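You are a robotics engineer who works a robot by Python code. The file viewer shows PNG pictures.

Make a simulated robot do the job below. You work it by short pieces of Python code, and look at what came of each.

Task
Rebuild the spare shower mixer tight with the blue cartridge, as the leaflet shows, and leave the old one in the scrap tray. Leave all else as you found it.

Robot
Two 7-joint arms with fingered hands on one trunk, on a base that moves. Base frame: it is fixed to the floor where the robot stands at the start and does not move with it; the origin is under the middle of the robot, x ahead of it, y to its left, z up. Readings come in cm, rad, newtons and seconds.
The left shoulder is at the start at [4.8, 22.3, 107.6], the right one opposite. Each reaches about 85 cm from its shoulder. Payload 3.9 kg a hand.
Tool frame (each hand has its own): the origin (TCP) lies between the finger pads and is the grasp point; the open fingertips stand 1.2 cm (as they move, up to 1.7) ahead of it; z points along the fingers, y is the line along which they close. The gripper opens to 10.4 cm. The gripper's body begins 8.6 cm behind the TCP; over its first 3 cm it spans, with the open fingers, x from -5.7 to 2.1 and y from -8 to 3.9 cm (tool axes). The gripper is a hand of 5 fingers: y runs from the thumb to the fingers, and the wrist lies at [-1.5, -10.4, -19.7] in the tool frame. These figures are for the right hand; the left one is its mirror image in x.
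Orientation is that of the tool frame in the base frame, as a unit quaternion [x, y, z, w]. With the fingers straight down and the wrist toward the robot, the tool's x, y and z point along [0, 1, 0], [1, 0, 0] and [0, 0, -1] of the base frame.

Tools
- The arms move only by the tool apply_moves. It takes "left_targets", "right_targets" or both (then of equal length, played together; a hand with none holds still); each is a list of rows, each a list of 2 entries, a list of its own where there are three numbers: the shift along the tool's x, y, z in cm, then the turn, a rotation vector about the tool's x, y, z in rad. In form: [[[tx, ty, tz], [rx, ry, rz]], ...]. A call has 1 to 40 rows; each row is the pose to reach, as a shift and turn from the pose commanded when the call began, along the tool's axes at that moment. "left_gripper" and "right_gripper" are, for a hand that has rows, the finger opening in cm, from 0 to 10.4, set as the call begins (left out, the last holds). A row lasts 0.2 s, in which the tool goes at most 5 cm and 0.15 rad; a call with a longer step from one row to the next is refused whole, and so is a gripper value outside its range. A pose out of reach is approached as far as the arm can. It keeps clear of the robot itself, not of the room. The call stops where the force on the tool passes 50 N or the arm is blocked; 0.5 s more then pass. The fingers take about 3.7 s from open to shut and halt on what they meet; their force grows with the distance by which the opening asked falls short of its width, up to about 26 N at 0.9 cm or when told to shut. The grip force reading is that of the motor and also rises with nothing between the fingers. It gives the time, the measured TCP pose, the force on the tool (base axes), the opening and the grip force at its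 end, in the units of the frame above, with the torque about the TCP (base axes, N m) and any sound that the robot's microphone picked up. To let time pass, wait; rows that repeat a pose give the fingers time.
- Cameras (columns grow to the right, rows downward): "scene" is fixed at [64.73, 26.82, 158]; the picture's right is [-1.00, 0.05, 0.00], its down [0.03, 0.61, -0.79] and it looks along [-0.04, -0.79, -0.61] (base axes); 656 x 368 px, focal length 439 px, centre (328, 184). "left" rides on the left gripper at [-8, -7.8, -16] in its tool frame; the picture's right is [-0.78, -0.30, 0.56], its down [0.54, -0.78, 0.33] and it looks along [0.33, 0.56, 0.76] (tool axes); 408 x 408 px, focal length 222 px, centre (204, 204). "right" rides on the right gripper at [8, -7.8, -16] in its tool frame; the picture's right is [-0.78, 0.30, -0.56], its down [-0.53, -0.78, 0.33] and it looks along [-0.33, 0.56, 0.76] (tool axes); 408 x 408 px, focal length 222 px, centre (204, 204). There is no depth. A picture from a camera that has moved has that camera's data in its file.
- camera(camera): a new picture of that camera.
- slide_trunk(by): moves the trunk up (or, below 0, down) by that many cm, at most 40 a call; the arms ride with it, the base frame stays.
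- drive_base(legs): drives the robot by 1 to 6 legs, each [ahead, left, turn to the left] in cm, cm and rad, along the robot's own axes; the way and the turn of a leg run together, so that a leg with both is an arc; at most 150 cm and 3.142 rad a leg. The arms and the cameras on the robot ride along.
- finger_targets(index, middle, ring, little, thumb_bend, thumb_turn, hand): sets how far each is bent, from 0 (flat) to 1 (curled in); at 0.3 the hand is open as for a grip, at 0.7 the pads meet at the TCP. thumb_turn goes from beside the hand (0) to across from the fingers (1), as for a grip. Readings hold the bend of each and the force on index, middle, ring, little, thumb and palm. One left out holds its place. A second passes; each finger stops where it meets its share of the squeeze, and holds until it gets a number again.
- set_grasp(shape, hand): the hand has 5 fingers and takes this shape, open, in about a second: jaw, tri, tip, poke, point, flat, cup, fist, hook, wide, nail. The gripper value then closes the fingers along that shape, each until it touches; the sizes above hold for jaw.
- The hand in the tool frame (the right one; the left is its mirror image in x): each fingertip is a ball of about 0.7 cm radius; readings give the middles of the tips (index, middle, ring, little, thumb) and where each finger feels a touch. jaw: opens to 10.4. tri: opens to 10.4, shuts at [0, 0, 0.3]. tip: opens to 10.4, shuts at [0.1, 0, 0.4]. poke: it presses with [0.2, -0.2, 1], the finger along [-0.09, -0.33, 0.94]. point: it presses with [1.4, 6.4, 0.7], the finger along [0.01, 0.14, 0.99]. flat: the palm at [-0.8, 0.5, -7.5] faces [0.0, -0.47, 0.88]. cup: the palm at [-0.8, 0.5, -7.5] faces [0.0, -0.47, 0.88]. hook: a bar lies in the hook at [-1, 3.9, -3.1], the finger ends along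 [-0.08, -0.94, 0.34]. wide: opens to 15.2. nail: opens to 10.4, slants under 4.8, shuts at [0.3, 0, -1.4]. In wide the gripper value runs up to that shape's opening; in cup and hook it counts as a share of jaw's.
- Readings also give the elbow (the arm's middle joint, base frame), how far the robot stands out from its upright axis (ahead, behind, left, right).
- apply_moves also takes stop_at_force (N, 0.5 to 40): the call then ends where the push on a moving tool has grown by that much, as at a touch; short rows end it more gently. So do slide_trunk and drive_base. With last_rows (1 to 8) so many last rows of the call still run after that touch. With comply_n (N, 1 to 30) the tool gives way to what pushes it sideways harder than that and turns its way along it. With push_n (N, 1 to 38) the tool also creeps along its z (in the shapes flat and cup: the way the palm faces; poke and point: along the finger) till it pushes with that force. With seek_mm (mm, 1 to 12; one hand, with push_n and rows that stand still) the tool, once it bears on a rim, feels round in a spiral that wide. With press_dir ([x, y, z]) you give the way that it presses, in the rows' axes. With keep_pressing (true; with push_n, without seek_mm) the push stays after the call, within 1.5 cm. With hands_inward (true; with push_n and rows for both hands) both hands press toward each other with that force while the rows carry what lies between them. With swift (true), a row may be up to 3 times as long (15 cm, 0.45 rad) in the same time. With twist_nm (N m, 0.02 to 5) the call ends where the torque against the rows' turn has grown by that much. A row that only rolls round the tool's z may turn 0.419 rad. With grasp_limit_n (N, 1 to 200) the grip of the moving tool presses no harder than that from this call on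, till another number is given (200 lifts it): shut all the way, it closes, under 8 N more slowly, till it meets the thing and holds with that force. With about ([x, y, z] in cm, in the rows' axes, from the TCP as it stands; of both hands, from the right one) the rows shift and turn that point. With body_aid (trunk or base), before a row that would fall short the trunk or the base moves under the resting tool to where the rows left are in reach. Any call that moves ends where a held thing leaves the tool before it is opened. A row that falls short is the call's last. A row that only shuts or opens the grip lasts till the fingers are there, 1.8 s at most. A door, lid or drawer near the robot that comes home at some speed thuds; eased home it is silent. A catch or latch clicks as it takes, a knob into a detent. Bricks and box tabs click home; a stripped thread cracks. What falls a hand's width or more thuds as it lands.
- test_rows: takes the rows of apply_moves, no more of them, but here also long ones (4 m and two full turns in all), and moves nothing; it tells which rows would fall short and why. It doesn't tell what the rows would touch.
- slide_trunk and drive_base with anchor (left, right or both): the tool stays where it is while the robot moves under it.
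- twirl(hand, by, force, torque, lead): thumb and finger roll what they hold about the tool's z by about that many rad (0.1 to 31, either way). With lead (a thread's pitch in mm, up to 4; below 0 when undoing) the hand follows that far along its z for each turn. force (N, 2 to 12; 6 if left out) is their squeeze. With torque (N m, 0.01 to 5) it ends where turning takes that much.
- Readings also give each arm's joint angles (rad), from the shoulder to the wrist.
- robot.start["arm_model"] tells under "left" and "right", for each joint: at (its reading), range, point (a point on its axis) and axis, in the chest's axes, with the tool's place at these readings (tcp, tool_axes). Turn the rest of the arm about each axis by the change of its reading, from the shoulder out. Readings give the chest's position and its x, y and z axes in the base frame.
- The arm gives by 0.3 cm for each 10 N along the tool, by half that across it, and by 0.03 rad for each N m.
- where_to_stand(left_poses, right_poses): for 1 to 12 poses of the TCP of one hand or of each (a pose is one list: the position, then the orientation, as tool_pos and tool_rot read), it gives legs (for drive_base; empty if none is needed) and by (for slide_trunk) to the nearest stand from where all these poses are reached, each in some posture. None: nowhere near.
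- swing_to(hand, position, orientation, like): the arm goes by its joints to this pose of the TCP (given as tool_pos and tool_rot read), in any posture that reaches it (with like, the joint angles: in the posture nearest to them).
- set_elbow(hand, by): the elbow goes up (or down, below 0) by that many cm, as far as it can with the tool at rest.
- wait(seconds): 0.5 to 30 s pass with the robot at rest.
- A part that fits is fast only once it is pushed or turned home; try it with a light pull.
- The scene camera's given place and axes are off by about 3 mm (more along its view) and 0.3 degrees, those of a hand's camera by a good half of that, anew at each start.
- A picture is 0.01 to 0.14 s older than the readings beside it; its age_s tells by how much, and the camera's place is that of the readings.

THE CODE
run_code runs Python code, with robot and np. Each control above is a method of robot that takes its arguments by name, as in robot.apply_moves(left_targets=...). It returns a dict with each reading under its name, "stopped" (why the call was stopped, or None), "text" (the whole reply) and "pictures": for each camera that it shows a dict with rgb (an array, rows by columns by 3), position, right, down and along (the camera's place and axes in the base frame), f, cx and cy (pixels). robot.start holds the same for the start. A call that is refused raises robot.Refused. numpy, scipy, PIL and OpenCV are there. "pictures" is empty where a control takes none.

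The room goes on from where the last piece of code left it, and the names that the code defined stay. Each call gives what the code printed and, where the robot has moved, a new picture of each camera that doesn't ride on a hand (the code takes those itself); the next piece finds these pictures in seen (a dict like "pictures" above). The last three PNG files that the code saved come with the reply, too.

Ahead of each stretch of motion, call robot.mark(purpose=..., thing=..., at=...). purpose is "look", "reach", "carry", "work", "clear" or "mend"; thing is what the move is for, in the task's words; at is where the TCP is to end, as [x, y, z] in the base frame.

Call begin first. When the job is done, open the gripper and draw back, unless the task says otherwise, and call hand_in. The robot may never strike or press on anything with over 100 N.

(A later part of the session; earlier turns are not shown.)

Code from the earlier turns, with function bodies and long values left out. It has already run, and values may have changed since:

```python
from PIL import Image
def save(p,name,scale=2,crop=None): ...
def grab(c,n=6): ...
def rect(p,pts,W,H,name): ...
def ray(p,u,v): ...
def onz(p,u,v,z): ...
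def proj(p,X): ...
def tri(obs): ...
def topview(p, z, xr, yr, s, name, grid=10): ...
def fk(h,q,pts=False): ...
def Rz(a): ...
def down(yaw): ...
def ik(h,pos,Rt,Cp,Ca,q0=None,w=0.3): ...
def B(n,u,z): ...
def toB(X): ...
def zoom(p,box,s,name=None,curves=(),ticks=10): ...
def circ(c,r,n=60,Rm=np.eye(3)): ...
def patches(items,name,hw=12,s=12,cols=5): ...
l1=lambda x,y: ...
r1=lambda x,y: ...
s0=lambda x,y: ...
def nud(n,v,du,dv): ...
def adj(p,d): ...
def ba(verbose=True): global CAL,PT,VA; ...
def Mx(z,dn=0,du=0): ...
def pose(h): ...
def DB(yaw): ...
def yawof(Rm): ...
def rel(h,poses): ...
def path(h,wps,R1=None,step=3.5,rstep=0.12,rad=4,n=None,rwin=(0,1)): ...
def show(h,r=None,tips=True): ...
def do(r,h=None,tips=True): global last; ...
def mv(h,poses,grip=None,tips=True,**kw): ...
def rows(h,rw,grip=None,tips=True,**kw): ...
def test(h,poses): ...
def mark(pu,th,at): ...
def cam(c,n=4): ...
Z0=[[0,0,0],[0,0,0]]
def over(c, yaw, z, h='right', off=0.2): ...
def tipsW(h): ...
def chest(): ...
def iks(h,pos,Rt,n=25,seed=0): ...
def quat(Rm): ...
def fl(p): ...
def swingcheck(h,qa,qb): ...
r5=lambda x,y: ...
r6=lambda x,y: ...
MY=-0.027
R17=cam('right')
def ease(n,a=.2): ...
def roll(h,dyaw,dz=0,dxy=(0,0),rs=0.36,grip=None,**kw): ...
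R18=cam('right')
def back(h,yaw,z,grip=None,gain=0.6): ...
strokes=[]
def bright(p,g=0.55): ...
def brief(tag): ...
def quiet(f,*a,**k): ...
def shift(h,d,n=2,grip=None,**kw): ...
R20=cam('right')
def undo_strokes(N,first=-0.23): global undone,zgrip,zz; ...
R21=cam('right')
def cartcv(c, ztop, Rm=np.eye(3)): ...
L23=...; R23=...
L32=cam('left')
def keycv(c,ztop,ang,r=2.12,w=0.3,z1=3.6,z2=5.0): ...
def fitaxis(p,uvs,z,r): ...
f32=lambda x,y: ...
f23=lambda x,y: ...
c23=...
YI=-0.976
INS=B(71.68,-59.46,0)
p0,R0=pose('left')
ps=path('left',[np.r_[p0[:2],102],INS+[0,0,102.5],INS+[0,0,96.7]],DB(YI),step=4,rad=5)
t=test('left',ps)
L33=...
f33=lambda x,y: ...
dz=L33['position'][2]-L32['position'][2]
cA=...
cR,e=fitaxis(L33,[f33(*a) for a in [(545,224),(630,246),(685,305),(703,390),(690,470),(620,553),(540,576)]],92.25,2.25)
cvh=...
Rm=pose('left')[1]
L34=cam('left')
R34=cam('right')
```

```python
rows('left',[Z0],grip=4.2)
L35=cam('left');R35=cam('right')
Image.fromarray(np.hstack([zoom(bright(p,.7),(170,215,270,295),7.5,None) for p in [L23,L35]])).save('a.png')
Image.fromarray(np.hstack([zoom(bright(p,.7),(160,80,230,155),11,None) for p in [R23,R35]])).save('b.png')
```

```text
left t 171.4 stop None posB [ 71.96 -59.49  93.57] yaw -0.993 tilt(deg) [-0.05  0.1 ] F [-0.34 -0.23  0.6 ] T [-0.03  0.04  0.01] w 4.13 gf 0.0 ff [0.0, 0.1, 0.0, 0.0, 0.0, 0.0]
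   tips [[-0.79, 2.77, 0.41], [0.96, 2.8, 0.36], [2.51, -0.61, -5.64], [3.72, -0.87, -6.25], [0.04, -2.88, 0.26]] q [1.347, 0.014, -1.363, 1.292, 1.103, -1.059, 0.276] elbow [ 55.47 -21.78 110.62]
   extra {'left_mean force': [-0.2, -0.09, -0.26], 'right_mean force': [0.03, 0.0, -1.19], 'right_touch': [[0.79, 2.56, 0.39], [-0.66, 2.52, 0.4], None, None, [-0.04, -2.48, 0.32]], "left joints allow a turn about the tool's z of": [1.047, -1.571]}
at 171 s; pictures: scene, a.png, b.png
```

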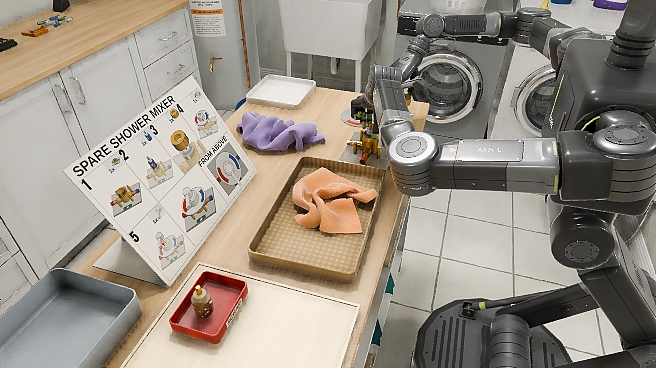

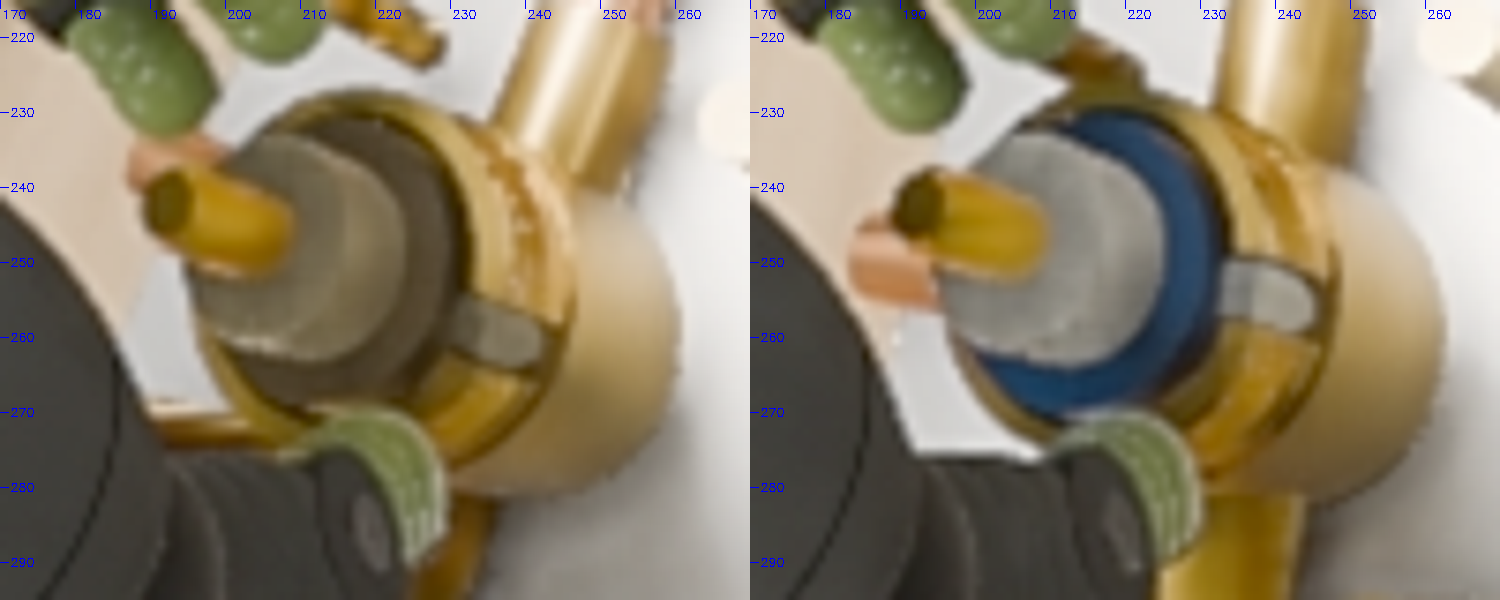

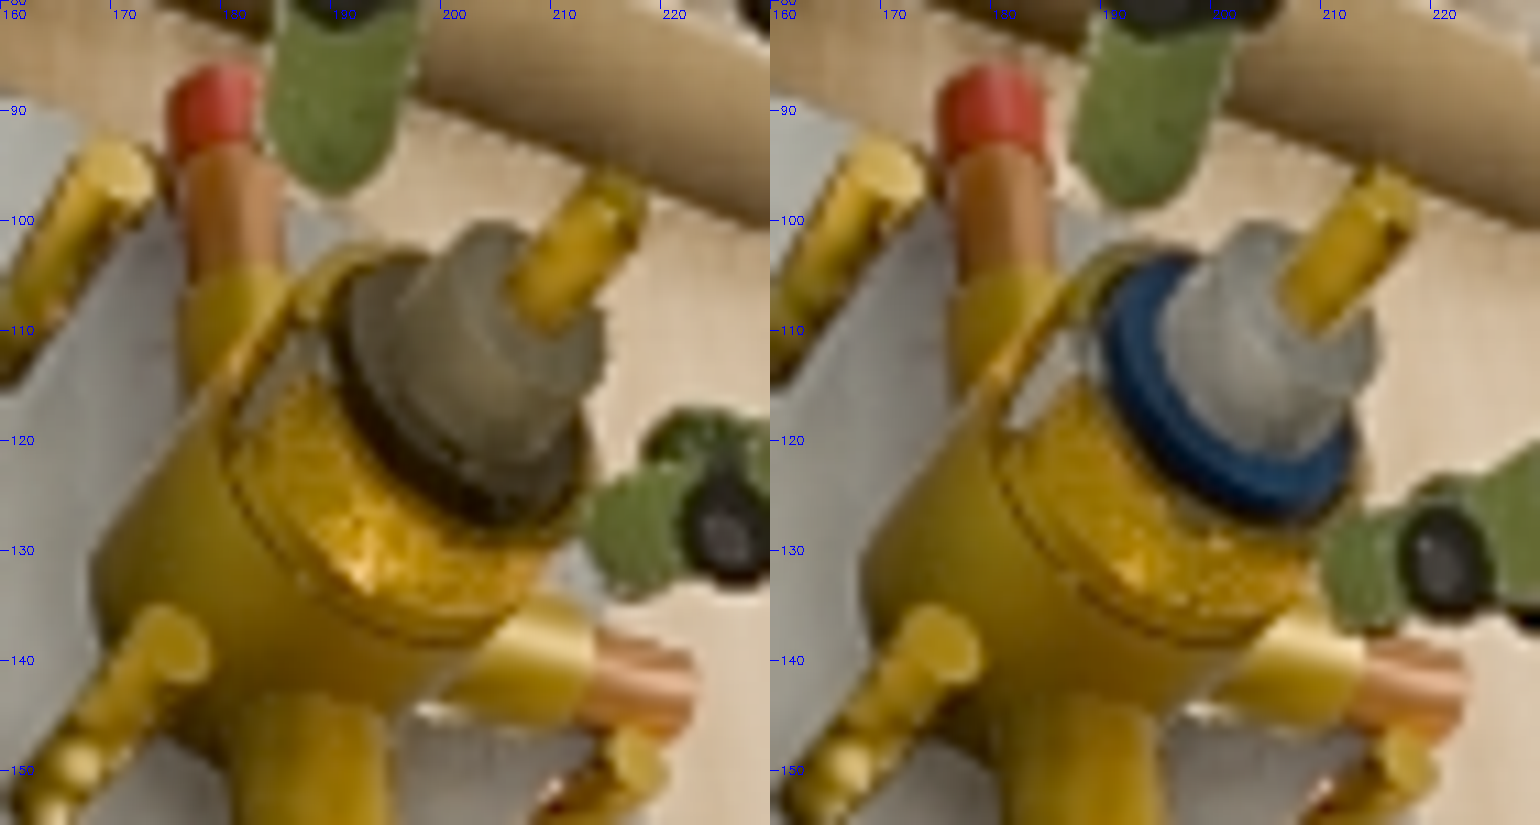

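```python
LP=B(66,-33,101)
NX=B(71.70,-59.50,0)
mark('carry','mixer nut',NX+[0,0,93])
pl0,Rl0=pose('left');pr0,Rr0=pose('right')
pl=path('left',[np.r_[pl0[:2],102],LP],DB(-1.0),step=3.5,rad=4)
pr=[(pr0,Rr0)]*4+path('right',[NX+[0,0,102.5],NX+[0,0,94.6]],DB(2.5),step=3,rad=3,rstep=0.135,rwin=(0,0.85))
pl=pl+[pl[-1]]*(len(pr)-len(pl))
print([np.round(toB(p),1) for p,_ in pr[-9:]])
t=robot.test_rows(left_targets=rel('left',pl),right_targets=rel('right',pr));print(t['text'][:300])
if 'every row is in reach' in t['text']:
    do(robot.apply_moves(left_targets=rel('left',pl),right_targets=rel('right',pr),left_gripper=10.4),'right');show('left')
    R36=cam('right');L36=cam('left')
    Image.fromarray(np.hstack([zoom(bright(p),(130,190,240,305),7,None) for p in [R21,R36]])).save('a.png')
    zoom(L36,(120,30,320,230),5,'b.png')
```

```text
[array([ 70. , -64.6, 100.4]), array([ 70.6, -62.9, 101.1]), array([ 71.1, -61.2, 101.7]), array([ 71.6, -59.7, 100.9]), array([ 71.7, -59.5,  99. ]), array([ 71.7, -59.5,  97.1]), array([ 71.7, -59.5,  95.7]), array([ 71.7, -59.5,  94.9]), array([ 71.7, -59.5,  94.6])]
every row is in reach
left fingertips at the last pose, as now bent (base frame): [[50.4, -56.5, 100.6], [52.0, -56.2, 100.6], [52.8, -52.5, 106.7], [53.9, -52.1, 107.3], [49.9, -50.8, 100.7]]
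right fingertips at the last pose, as now bent (base frame): [[44.5, -78.7, 94.1], [46.0, -77.7, 94.1], [49
right t 176.8 stop None posB [ 71.6  -59.61  94.62] yaw 2.498 tilt(deg) [-0.09 -0.07] F [-0.11 -0.57 -0.8 ] T [-0.   -0.02 -0.01] w 3.85 gf 25.7 ff [12.8, 14.2, 0.0, 0.0, 25.4, 0.0]
   tips [[0.95, 2.88, 0.37], [-0.87, 2.93, 0.38], [-2.48, -0.41, -6.54], [-3.75, -0.57, -6.98], [-0.05, -2.84, 0.32]] q [1.401, 0.459, -1.285, 1.009, 1.923, -1.868, -1.868] elbow [ 53.49 -77.71 113.08]
   extra {'right_touch': [[0.84, 2.5, 0.37], [-0.68, 2.56, 0.42], None, None, [-0.07, -2.54, 0.33]], "left joints allow a turn about the tool's z of": [3.142, -2.793], "right joints allow a turn about the tool's z of": [4.538, -1.222]}
left t 176.8 stop None posB [ 65.92 -32.99 100.97] yaw -0.999 tilt(deg) [ 0.15 -0.05] F [-0.6  -0.11  0.4 ] T [-0.06 -0.    0.02] w 9.76 gf 0.0 ff [0.1, 0.0, 0.0, 0.0, 0.0, 0.0]
   tips [[-0.76, 5.39, 0.43], [0.93, 5.86, 0.34], [2.47, -0.77, -5.64], [3.57, -0.8, -6.21], [0.02, -5.97, 0.14]] q [1.342, 0.808, -1.164, 1.984, 1.403, -1.203, 0.133] elbow [ 47.     1.92 113.11]
   extra {'right_touch': [[0.84, 2.5, 0.37], [-0.68, 2.56, 0.42], None, None, [-0.07, -2.54, 0.33]], "left joints allow a turn about the tool's z of": [3.142, -2.793], "right joints allow a turn about the tool's z of": [4.538, -1.222]}
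at 177 s; pictures: scene, a.png, b.png
```

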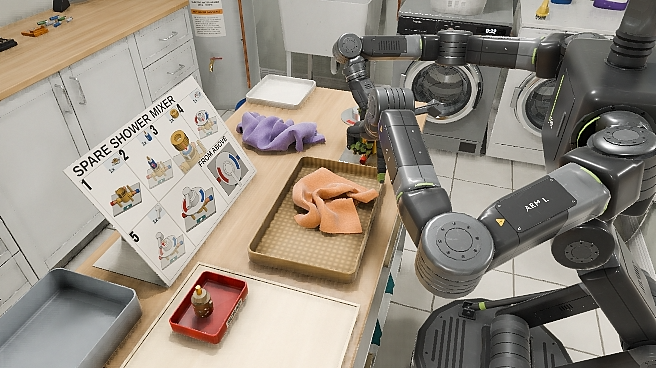

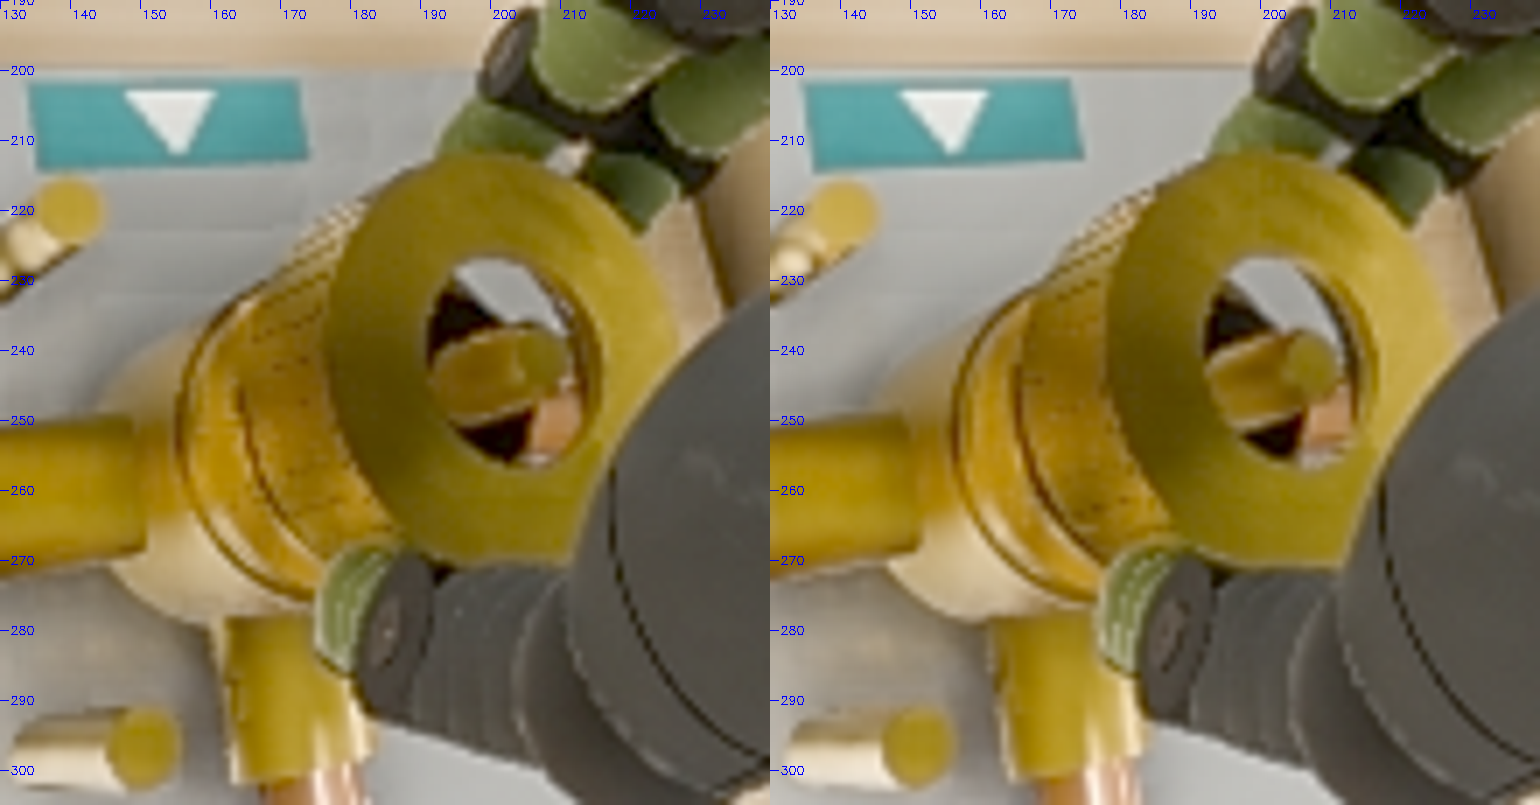

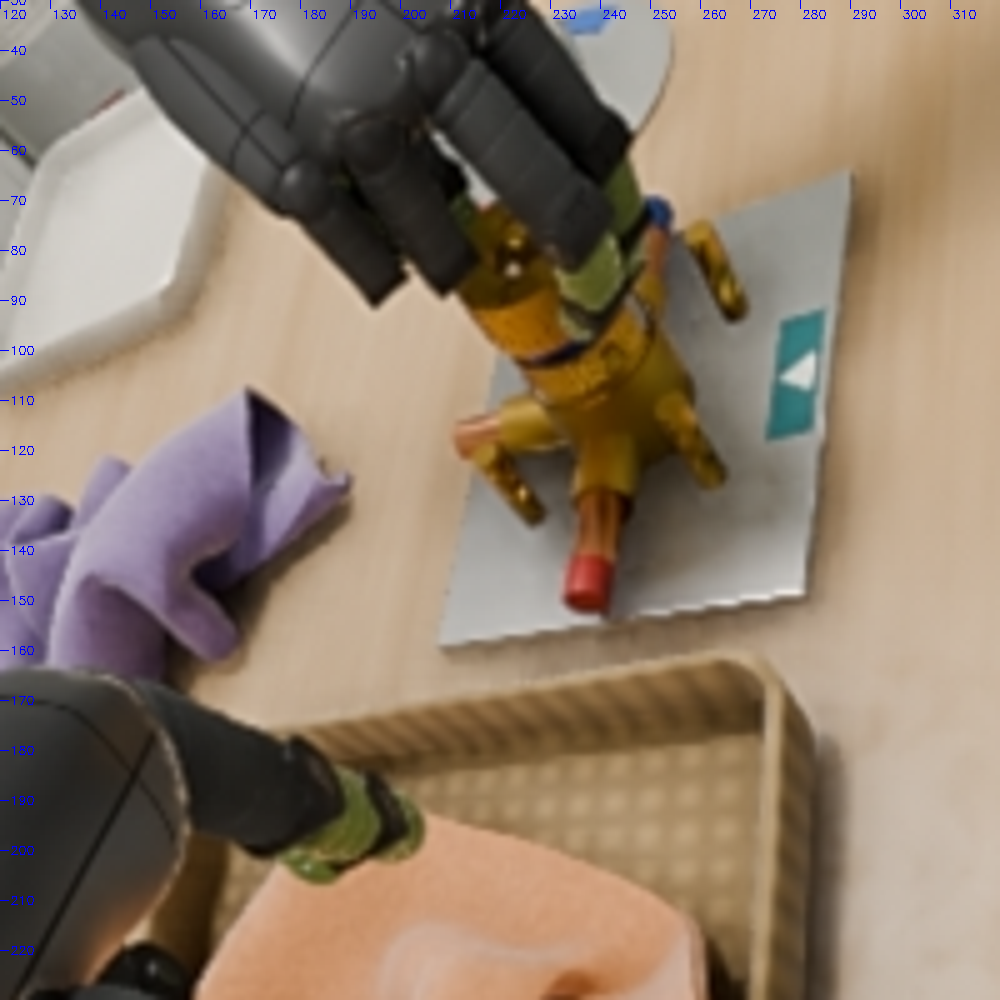

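```python
Rm=pose('right')[1]
rows('right',[[fl(Rm.T@B(0.0,0.0,-z)),[0,0,0]] for z in [0.35,0.7,1.05,1.35,1.55,1.75,1.9,2.05]],stop_at_force=6)
R37=cam('right');L37=cam('left')
Image.fromarray(np.hstack([zoom(bright(p),(140,195,240,295),5,None) for p in [R20,strokes[-1],R37]])).save('a.png')
zoom(L37,(190,60,290,160),8,'b.png');
```

```text
right t 180.9 stop None posB [ 71.72 -59.49  92.91] yaw 2.498 tilt(deg) [-0.02 -0.16] F [2.3  1.27 4.  ] T [ 0.04  0.06 -0.03] w 3.86 gf 25.6 ff [11.9, 14.2, 0.1, 0.1, 26.7, 0.0]
   tips [[0.95, 2.88, 0.37], [-0.87, 2.93, 0.38], [-2.48, -0.41, -6.54], [-3.75, -0.57, -6.98], [-0.12, -3.01, 0.3]] q [1.375, 0.452, -1.286, 0.991, 1.902, -1.848, -1.895] elbow [ 53.04 -77.47 112.11]
   extra {'right_touch': [[0.77, 2.51, 0.41], [-0.7, 2.46, 0.43], None, None, [-0.07, -2.48, 0.34]], "right joints allow a turn about the tool's z of": [4.538, -1.222]}
at 181 s; pictures: scene, a.png, b.png
```

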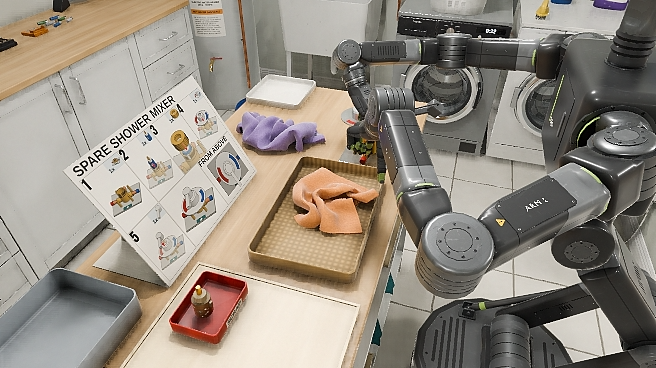

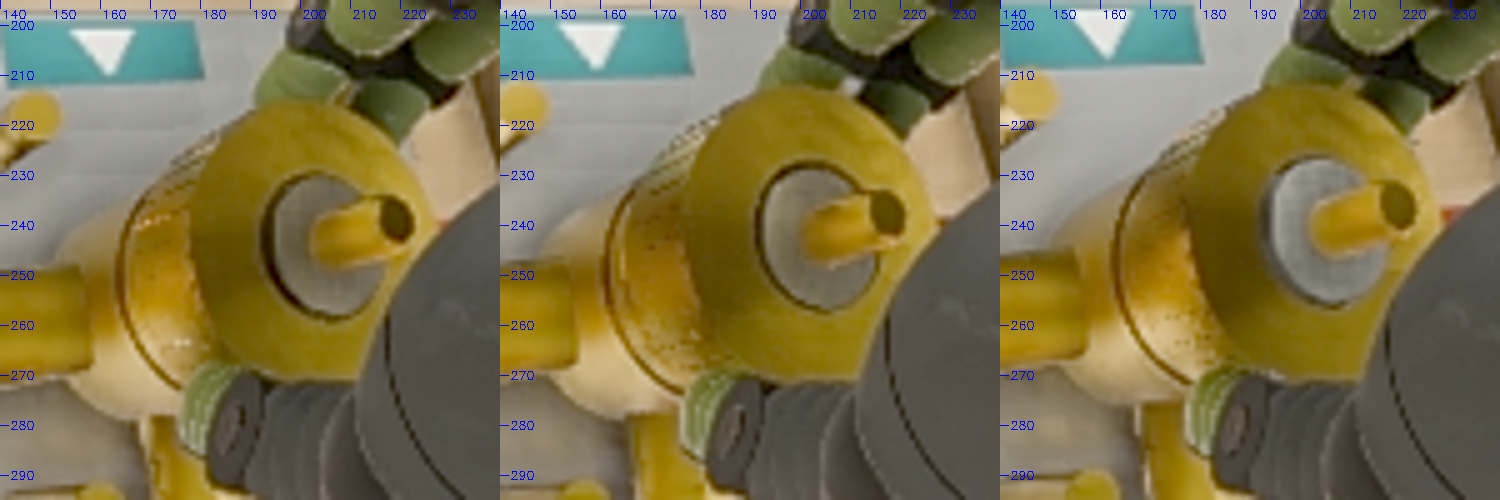

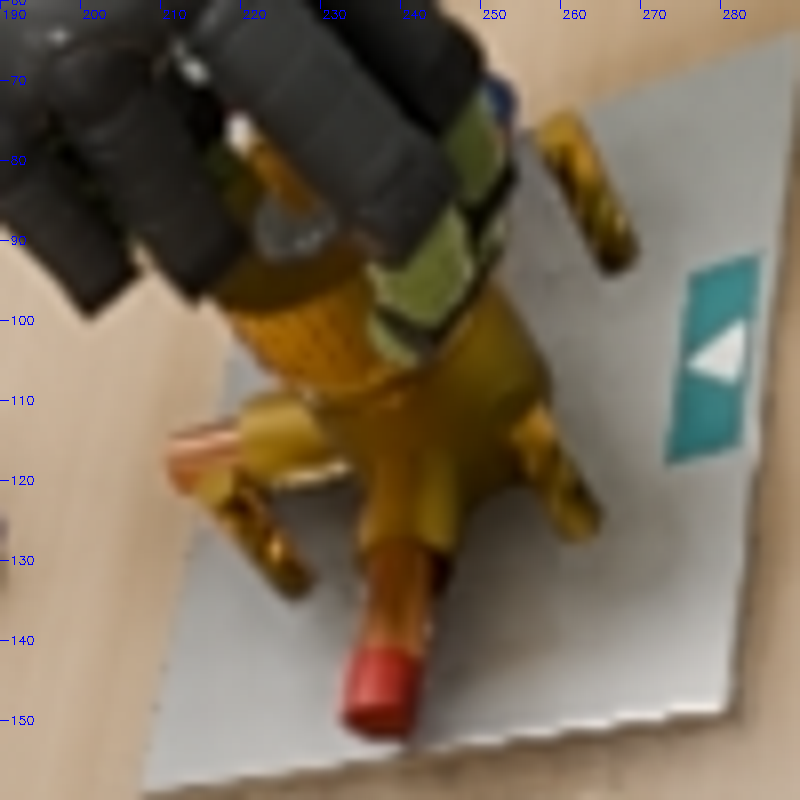

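```python
done=0;ons=[]
def turn_on(dz,tw=0.4,ang=2.8,rs=0.38):
    global done
    y0=yawof(pose('right')[1])[0]
    r=quiet(roll,'right',-ang,dz=dz,rs=rs,twist_nm=tw);brief('turn')
    done+=y0-yawof(pose('right')[1])[0];print('done',done)
    ons.append((cam('right'),cam('left')))
    return r
def regrip(dz,to=2.5,d=None):
    quiet(rows,'right',[Z0],grip=5.8)
    p,Rm=pose('right');y=yawof(Rm)[0]
    dxy=(0,0) if d is None else (Rm.T@d)[:2]
    r=quiet(roll,'right',to-y,dz=dz,dxy=dxy,rs=0.40);brief('back')
    quiet(rows,'right',[Z0],grip=0)
    return r
mark('work','mixer nut',NX+[0,0,92.8])
r=turn_on(-0.04,rs=0.3)
if not r['stopped']:
    regrip(0.25)
    r=turn_on(-0.25)
Image.fromarray(np.hstack([zoom(bright(p),(140,195,240,295),5,None) for p in [R37]+[o[0] for o in ons]])).save('a.png')
Image.fromarray(np.hstack([zoom(bright(p),(205,65,275,135),7,None) for p in [L37]+[o[1] for o in ons]])).save('b.png')
```

```text
turn None [ 71.61 -59.61  92.68] yaw -0.29 F [-2.88  0.01  4.1 ] Tz 0.04 w 3.89 None
done 2.7910177662939457
back None [ 71.66 -59.63  92.7 ] yaw 2.50 F [-0.15 -0.16  0.2 ] Tz 0.0 w 5.77 None
turn None [ 71.64 -59.41  92.64] yaw -0.30 F [-1.37  4.61  1.8 ] Tz 0.01 w 3.88 None
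done 5.588298011853363
at 194 s; pictures: scene, a.png, b.png
```

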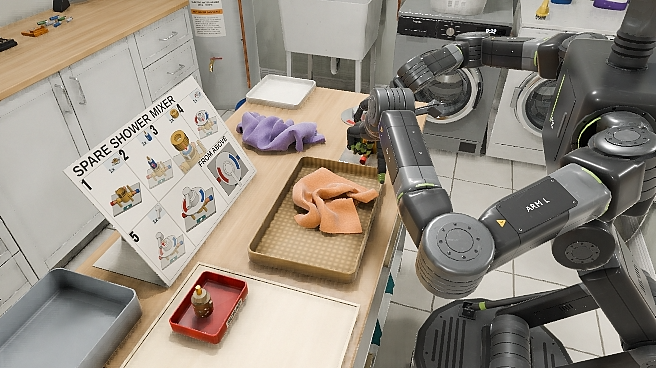

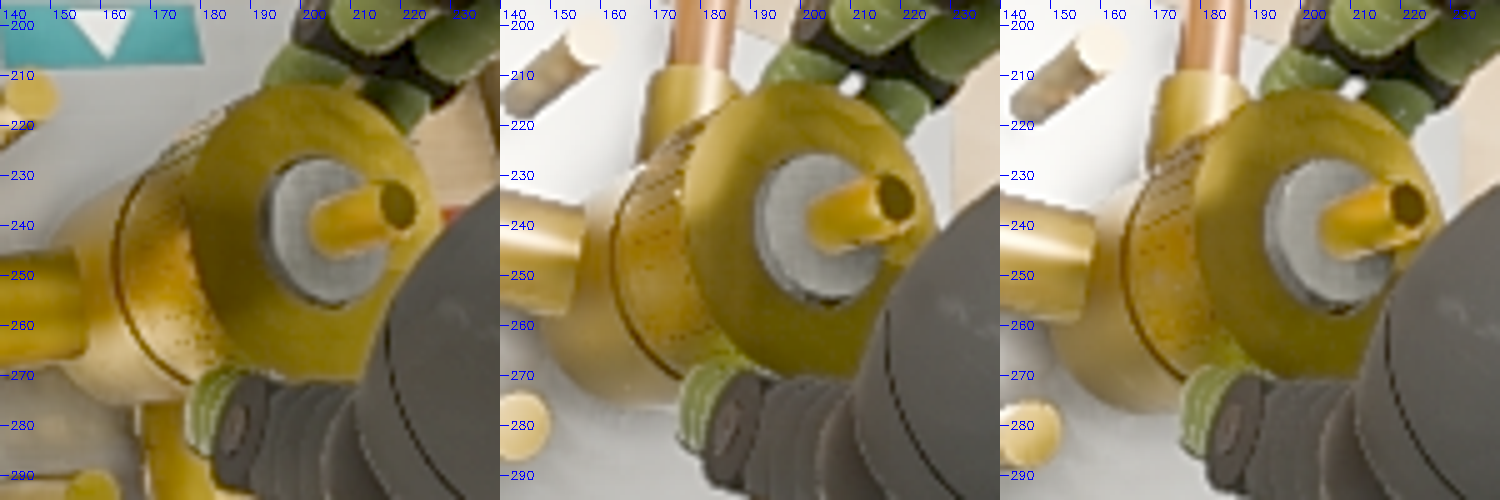

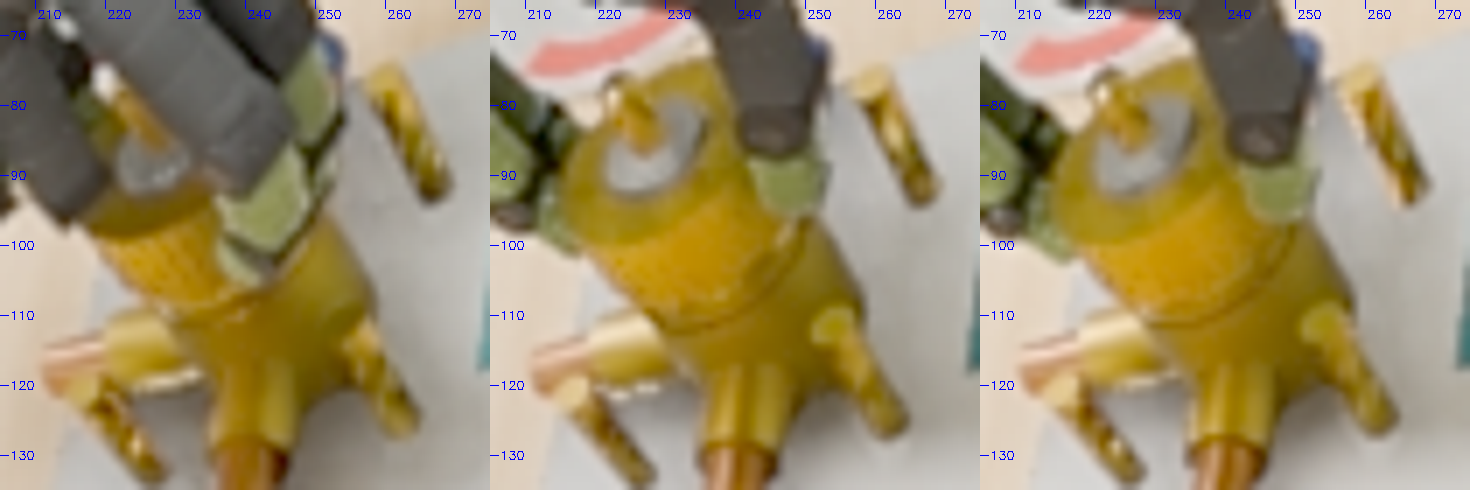

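```python
for i in range(3):
    mark('work','mixer nut',NX+[0,0,92.6])
    r=regrip(0.17 if i==0 else 0.08,d=B(-0.02,0.11,0) if i==0 else None)
    if r['stopped']: break
    r=turn_on(-0.12)
    if r['stopped'] or 'heard' in r: break
o=[zoom(bright(p),(155,228,225,256),10,None) for p in [x[0] for x in ons]+[R17]]
while len(o)%2:o.append(np.zeros_like(o[0]))
Image.fromarray(np.hstack([np.vstack(o[:len(o)//2]),np.vstack(o[len(o)//2:])])).save('a.png')
```

```text
back None [ 71.66 -59.33  92.74] yaw 2.50 F [-0.42  0.27  0.  ] Tz 0.02 w 5.91 None
turn None [ 71.74 -59.47  92.54] yaw -0.30 F [ 1.62 -1.22  0.  ] Tz 0.06 w 3.89 None
done 8.388139191688364
back None [ 71.68 -59.48  92.65] yaw 2.50 F [-0.56 -0.21 -0.2 ] Tz 0.0 w 5.88 None
turn None [ 71.5  -59.54  92.54] yaw -0.30 F [ 0.9   0.44 -0.5 ] Tz 0.04 w 3.9 None
done 11.187906395466063
back None [ 71.53 -59.51  92.6 ] yaw 2.50 F [-0.47 -0.17 -0.4 ] Tz 0.04 w 6.01 None
turn None [ 71.76 -59.49  92.37] yaw -0.30 F [ 1.    0.47 -0.6 ] Tz 0.0 w 3.92 None
done 13.988895937272156
at 220 s; pictures: scene, a.png
```

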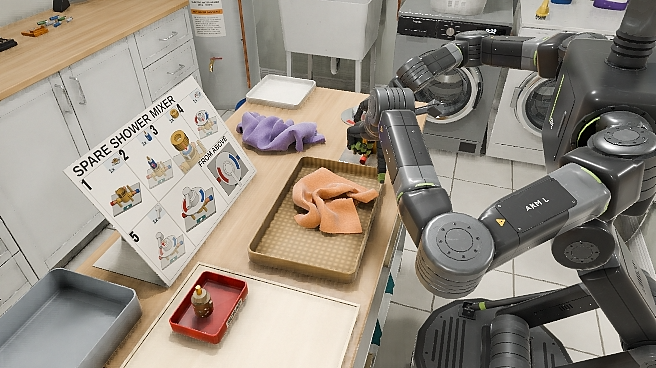

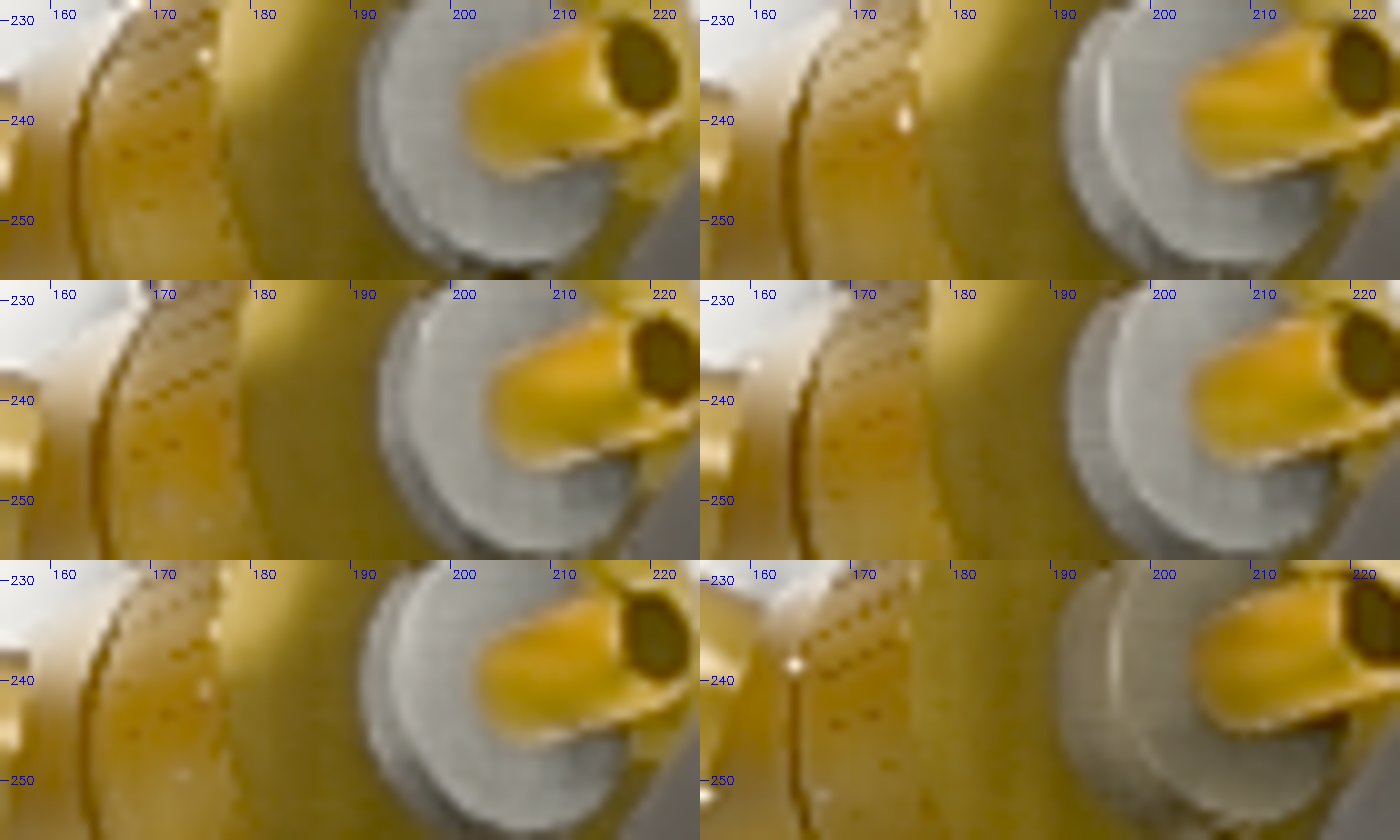

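```python
for i in range(4):
    mark('work','mixer nut',NX+[0,0,92.4])
    r=regrip(0.08)
    if r['stopped']: break
    r=turn_on(-0.10,tw=0.3,rs=0.38 if i<3 else 0.2)
    if r['stopped'] or 'heard' in r: break
show('right')
o=[zoom(bright(p),(155,228,225,256),10,None) for p in [x[0] for x in ons[-3:]]+[R17]]
Image.fromarray(np.hstack([np.vstack(o[:len(o)//2]),np.vstack(o[len(o)//2:])])).save('a.png')
```

```text
back None [ 71.64 -59.38  92.47] yaw 2.50 F [ 0.59  0.43 -0.1 ] Tz 0.0 w 5.89 None
turn None [ 71.69 -59.51  92.43] yaw -0.30 F [ 0.69 -3.05 -0.2 ] Tz -0.01 w 3.91 None
done 16.78981779947126
back None [ 71.88 -59.48  92.53] yaw 2.50 F [ 0.1   0.89 -0.3 ] Tz 0.01 w 5.85 None
turn None [ 71.71 -59.49  92.44] yaw -0.30 F [ 0.34 -1.79  2.5 ] Tz 0.04 w 3.92 None
done 19.585180274203797
back None [ 71.58 -59.37  92.47] yaw 2.50 F [ 0.04 -0.41  0.5 ] Tz 0.01 w 5.79 None
turn None [ 71.7  -59.56  92.46] yaw -0.30 F [ 0.81 -1.62 -0.5 ] Tz 0.03 w 3.79 None
done 22.384955648247097
back None [ 71.57 -59.51  92.51] yaw 2.50 F [ 0.68  0.46 -0.4 ] Tz -0.01 w 5.91 None
turn None [ 71.73 -59.46  92.32] yaw -0.30 F [ 0.92 -1.05  0.7 ] Tz 0.01 w 3.78 None
done 25.180320351336928
right t 254.8 stop None posB [ 71.73 -59.46  92.32] yaw -0.300 tilt(deg) [ 0.08 -0.08] F [ 0.92 -1.05  0.7 ] T [-0.01 -0.03  0.01] w 3.78 gf 25.3 ff [15.1, 15.2, 0.0, 0.0, 25.8, 0.0]
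   tips [[0.9, 2.72, 0.43], [-0.9, 2.63, 0.42], [-2.51, -0.53, -6.56], [-3.7, -0.46, -6.97], [-0.06, -3.13, 0.26]] q [1.37, 0.737, -1.482, 1.955, 0.738, -1.534, 1.524] elbow [ 48.56 -85.75 112.65]
   extra {'right_touch': [[0.73, 2.37, 0.44], [-0.71, 2.38, 0.43], None, None, [0.09, -2.63, 0.29]], "right joints allow a turn about the tool's z of": [1.745, -4.014]}
at 255 s; pictures: scene, a.png
```

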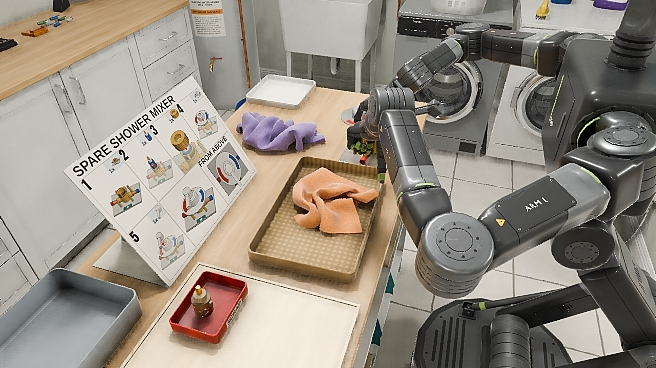

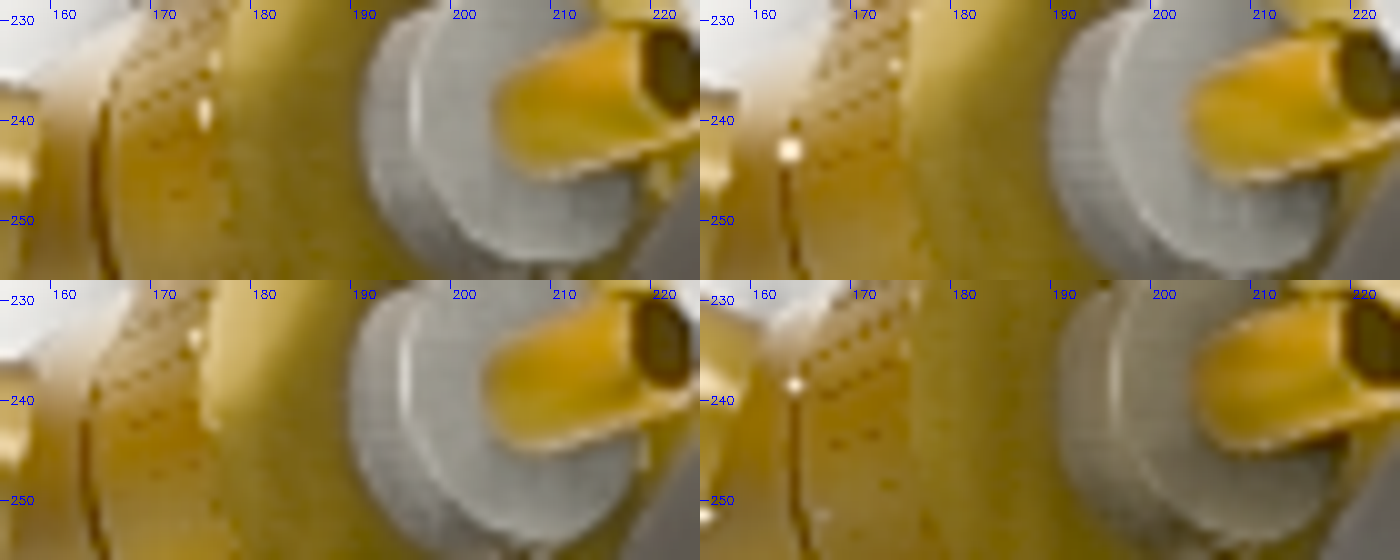

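```python
mark('work','mixer nut',NX+[0,0,92.4])
quiet(rows,'right',[Z0],grip=5.8)
quiet(roll,'right',2.6,dz=0.08,rs=0.40);brief('back')
quiet(rows,'right',[Z0],grip=0,grasp_limit_n=12)
r=turn_on(-0.06,tw=0.18,ang=2.6,rs=0.12)
show('right')
o=[zoom(bright(p),(145,205,235,285),8,None) for p in [ons[-1][0],R18]]
Image.fromarray(np.hstack(o)).save('a.png')
```

```text
back None [ 71.62 -59.42  92.51] yaw 2.29 F [-0.11 -0.57 -0.5 ] Tz -0.01 w 5.93 None
turn stopped in row 8 (right hand): the torque grew by the amount asked; the commanded pose is now the measured one [ 71.67 -59.39  92.28] yaw 1.76 F [ 0.88  1.39 -0.3 ] Tz 0.09 w 4.32 None
done 25.716494913127164
right t 263.0 stop stopped in row 8 (right hand): the torque grew by the amount asked; the commanded pose is now the measured one posB [ 71.67 -59.39  92.28] yaw 1.758 tilt(deg) [-0.2  0.3] F [ 0.88  1.39 -0.3 ] T [-0.06 -0.    0.09] w 4.32 gf 12.1 ff [6.2, 6.4, 0.0, 0.1, 11.8, 0.0]
   tips [[0.95, 2.92, 0.39], [-0.88, 2.81, 0.44], [-2.45, -0.42, -6.62], [-3.7, -0.52, -7.12], [-0.09, -3.14, 0.33]] q [1.408, 0.721, -1.443, 1.339, 2.037, -1.297, -1.244] elbow [ 49.01 -84.85 113.6 ]
   extra {'right_touch': [[0.77, 2.44, 0.34], [-0.75, 2.48, 0.47], None, None, [0.08, -2.6, 0.26]], "right joints allow a turn about the tool's z of": [3.84, -1.92], 'stopped in row 8 (right hand)': 'the torque grew by the amount asked; the commanded pose is now the measured one'}
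at 263 s; pictures: scene, a.png
```

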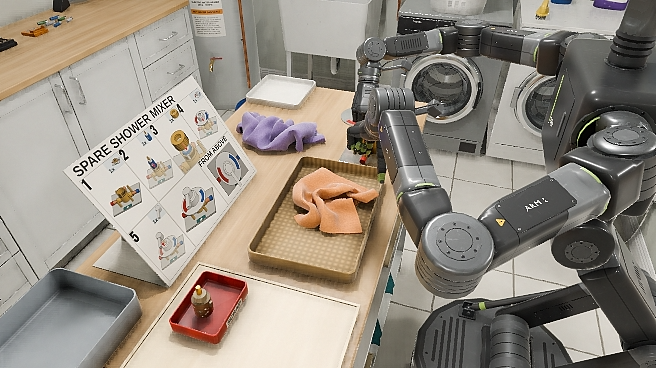

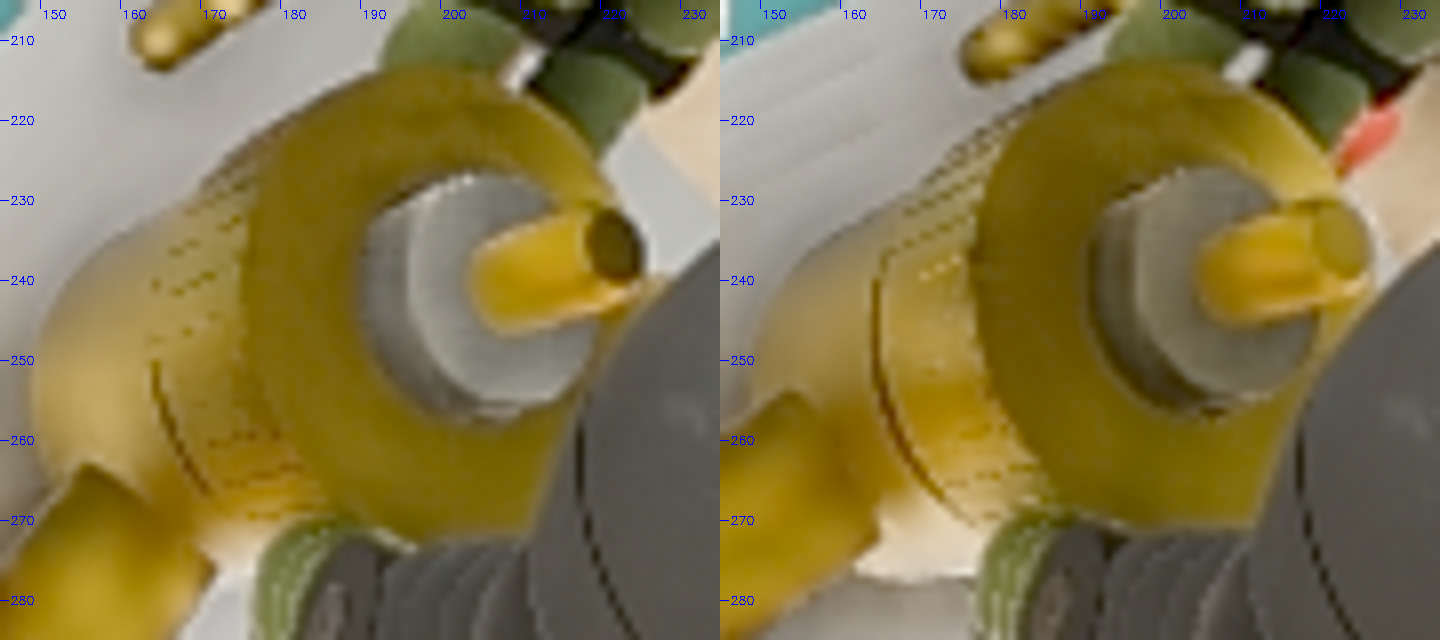

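```python
quiet(rows,'right',[Z0],grip=0,grasp_limit_n=200);brief('grip')
for i in range(5):
    r=quiet(rows,'right',[[[0,0,0],[0,0,0.025]],[[0,0,0],[0,0,0.05]]]);show('right')
    if r['stopped'] or 'heard' in r or r['right_torque'][2]>0.42: break
R38=cam('right');L38=cam('left')
o=[zoom(bright(p),(145,205,235,285),8,None) for p in [ons[-1][0],R38]]
Image.fromarray(np.hstack(o)).save('a.png')
Image.fromarray(np.hstack([zoom(p,(195,55,300,165),7,None) for p in [L37,L38]])).save('b.png')
```

```text
grip None [ 71.73 -59.47  92.37] yaw 1.76 F [ 2.07  0.76 -0.5 ] Tz 0.12 w 3.83 None
right t 266.6 stop None posB [ 71.67 -59.45  92.37] yaw 1.707 tilt(deg) [0.06 0.25] F [ 3.43 -0.34  1.1 ] T [-0.03 -0.05  0.21] w 3.8 gf 25.9 ff [12.7, 12.9, 0.1, 0.0, 27.2, 0.0]
   tips [[0.9, 2.84, 0.44], [-0.88, 2.81, 0.44], [-2.51, -0.35, -6.52], [-3.68, -0.45, -7.0], [-0.2, -3.03, 0.31]] q [1.407, 0.738, -1.443, 1.367, 2.025, -1.262, -1.192] elbow [ 49.1  -85.34 113.95]
   extra {'right_touch': [[0.88, 2.43, 0.4], [-0.86, 2.45, 0.49], None, None, [-0.08, -2.58, 0.27]], "right joints allow a turn about the tool's z of": [3.84, -1.92]}
right t 267.3 stop None posB [ 71.69 -59.47  92.37] yaw 1.667 tilt(deg) [0.04 0.36] F [ 1.64  1.34 -0.6 ] T [0.02 0.02 0.32] w 3.76 gf 25.9 ff [13.6, 13.5, 0.0, 0.0, 26.8, 0.0]
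   tips [[0.9, 2.84, 0.44], [-0.88, 2.81, 0.44], [-2.51, -0.35, -6.52], [-3.68, -0.45, -7.0], [-0.2, -3.03, 0.31]] q [1.403, 0.749, -1.443, 1.384, 2.014, -1.236, -1.15] elbow [ 48.7  -85.88 113.67]
   extra {'right_touch': [[0.82, 2.44, 0.37], [-0.7, 2.35, 0.42], None, None, [-0.05, -2.54, 0.3]], "right joints allow a turn about the tool's z of": [3.665, -2.094]}
right t 267.9 stop None posB [ 71.68 -59.45  92.35] yaw 1.619 tilt(deg) [-0.    0.58] F [ 1.51 -0.62  0.3 ] T [-0.02 -0.01  0.3 ] w 3.77 gf 25.9 ff [13.0, 12.9, 0.0, 0.1, 27.0, 0.1]
   tips [[0.9, 2.84, 0.44], [-0.88, 2.81, 0.44], [-2.51, -0.35, -6.52], [-3.68, -0.45, -7.0], [-0.16, -2.94, 0.32]] q [1.401, 0.763, -1.443, 1.407, 2.0, -1.204, -1.098] elbow [ 48.17 -86.46 113.51]
   extra {'right_touch': [[0.83, 2.37, 0.36], [-0.77, 2.36, 0.36], None, None, [-0.11, -2.65, 0.29]], "right joints allow a turn about the tool's z of": [3.665, -2.094]}
right t 268.7 stop None posB [ 71.68 -59.47  92.35] yaw 1.566 tilt(deg) [0.09 0.13] F [1.44 1.59 0.7 ] T [ 0.06 -0.03  0.33] w 3.77 gf 25.6 ff [13.8, 13.7, 0.1, 0.1, 27.2, 0.0]
   tips [[0.9, 2.84, 0.44], [-0.88, 2.81, 0.44], [-2.51, -0.35, -6.52], [-3.68, -0.45, -7.0], [-0.24, -3.02, 0.33]] q [1.4, 0.784, -1.445, 1.44, 1.979, -1.164, -1.04] elbow [ 48.   -86.68 113.52]
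   extra {'right_touch': [[0.84, 2.4, 0.39], [-0.85, 2.38, 0.42], None, None, [-0.04, -2.6, 0.28]], "right joints allow a turn about the tool's z of": [3.665, -2.094]}
right t 269.5 stop None posB [ 71.69 -59.47  92.35] yaw 1.521 tilt(deg) [-0.16  0.32] F [0.14 0.48 0.1 ] T [ 0.06 -0.01  0.41] w 3.76 gf 25.9 ff [13.5, 13.5, 0.0, 0.0, 27.3, 0.0]
   tips [[0.9, 2.84, 0.44], [-0.88, 2.81, 0.44], [-2.51, -0.35, -6.52], [-3.68, -0.45, -7.0], [-0.11, -3.05, 0.34]] q [1.4, 0.796, -1.449, 1.464, 1.96, -1.136, -0.986] elbow [ 47.79 -86.98 113.49]
   extra {'right_touch': [[0.84, 2.47, 0.35], [-0.71, 2.36, 0.46], None, None, [-0.15, -2.65, 0.34]], "right joints allow a turn about the tool's z of": [3.491, -2.094]}
at 270 s; pictures: scene, a.png, b.png
```

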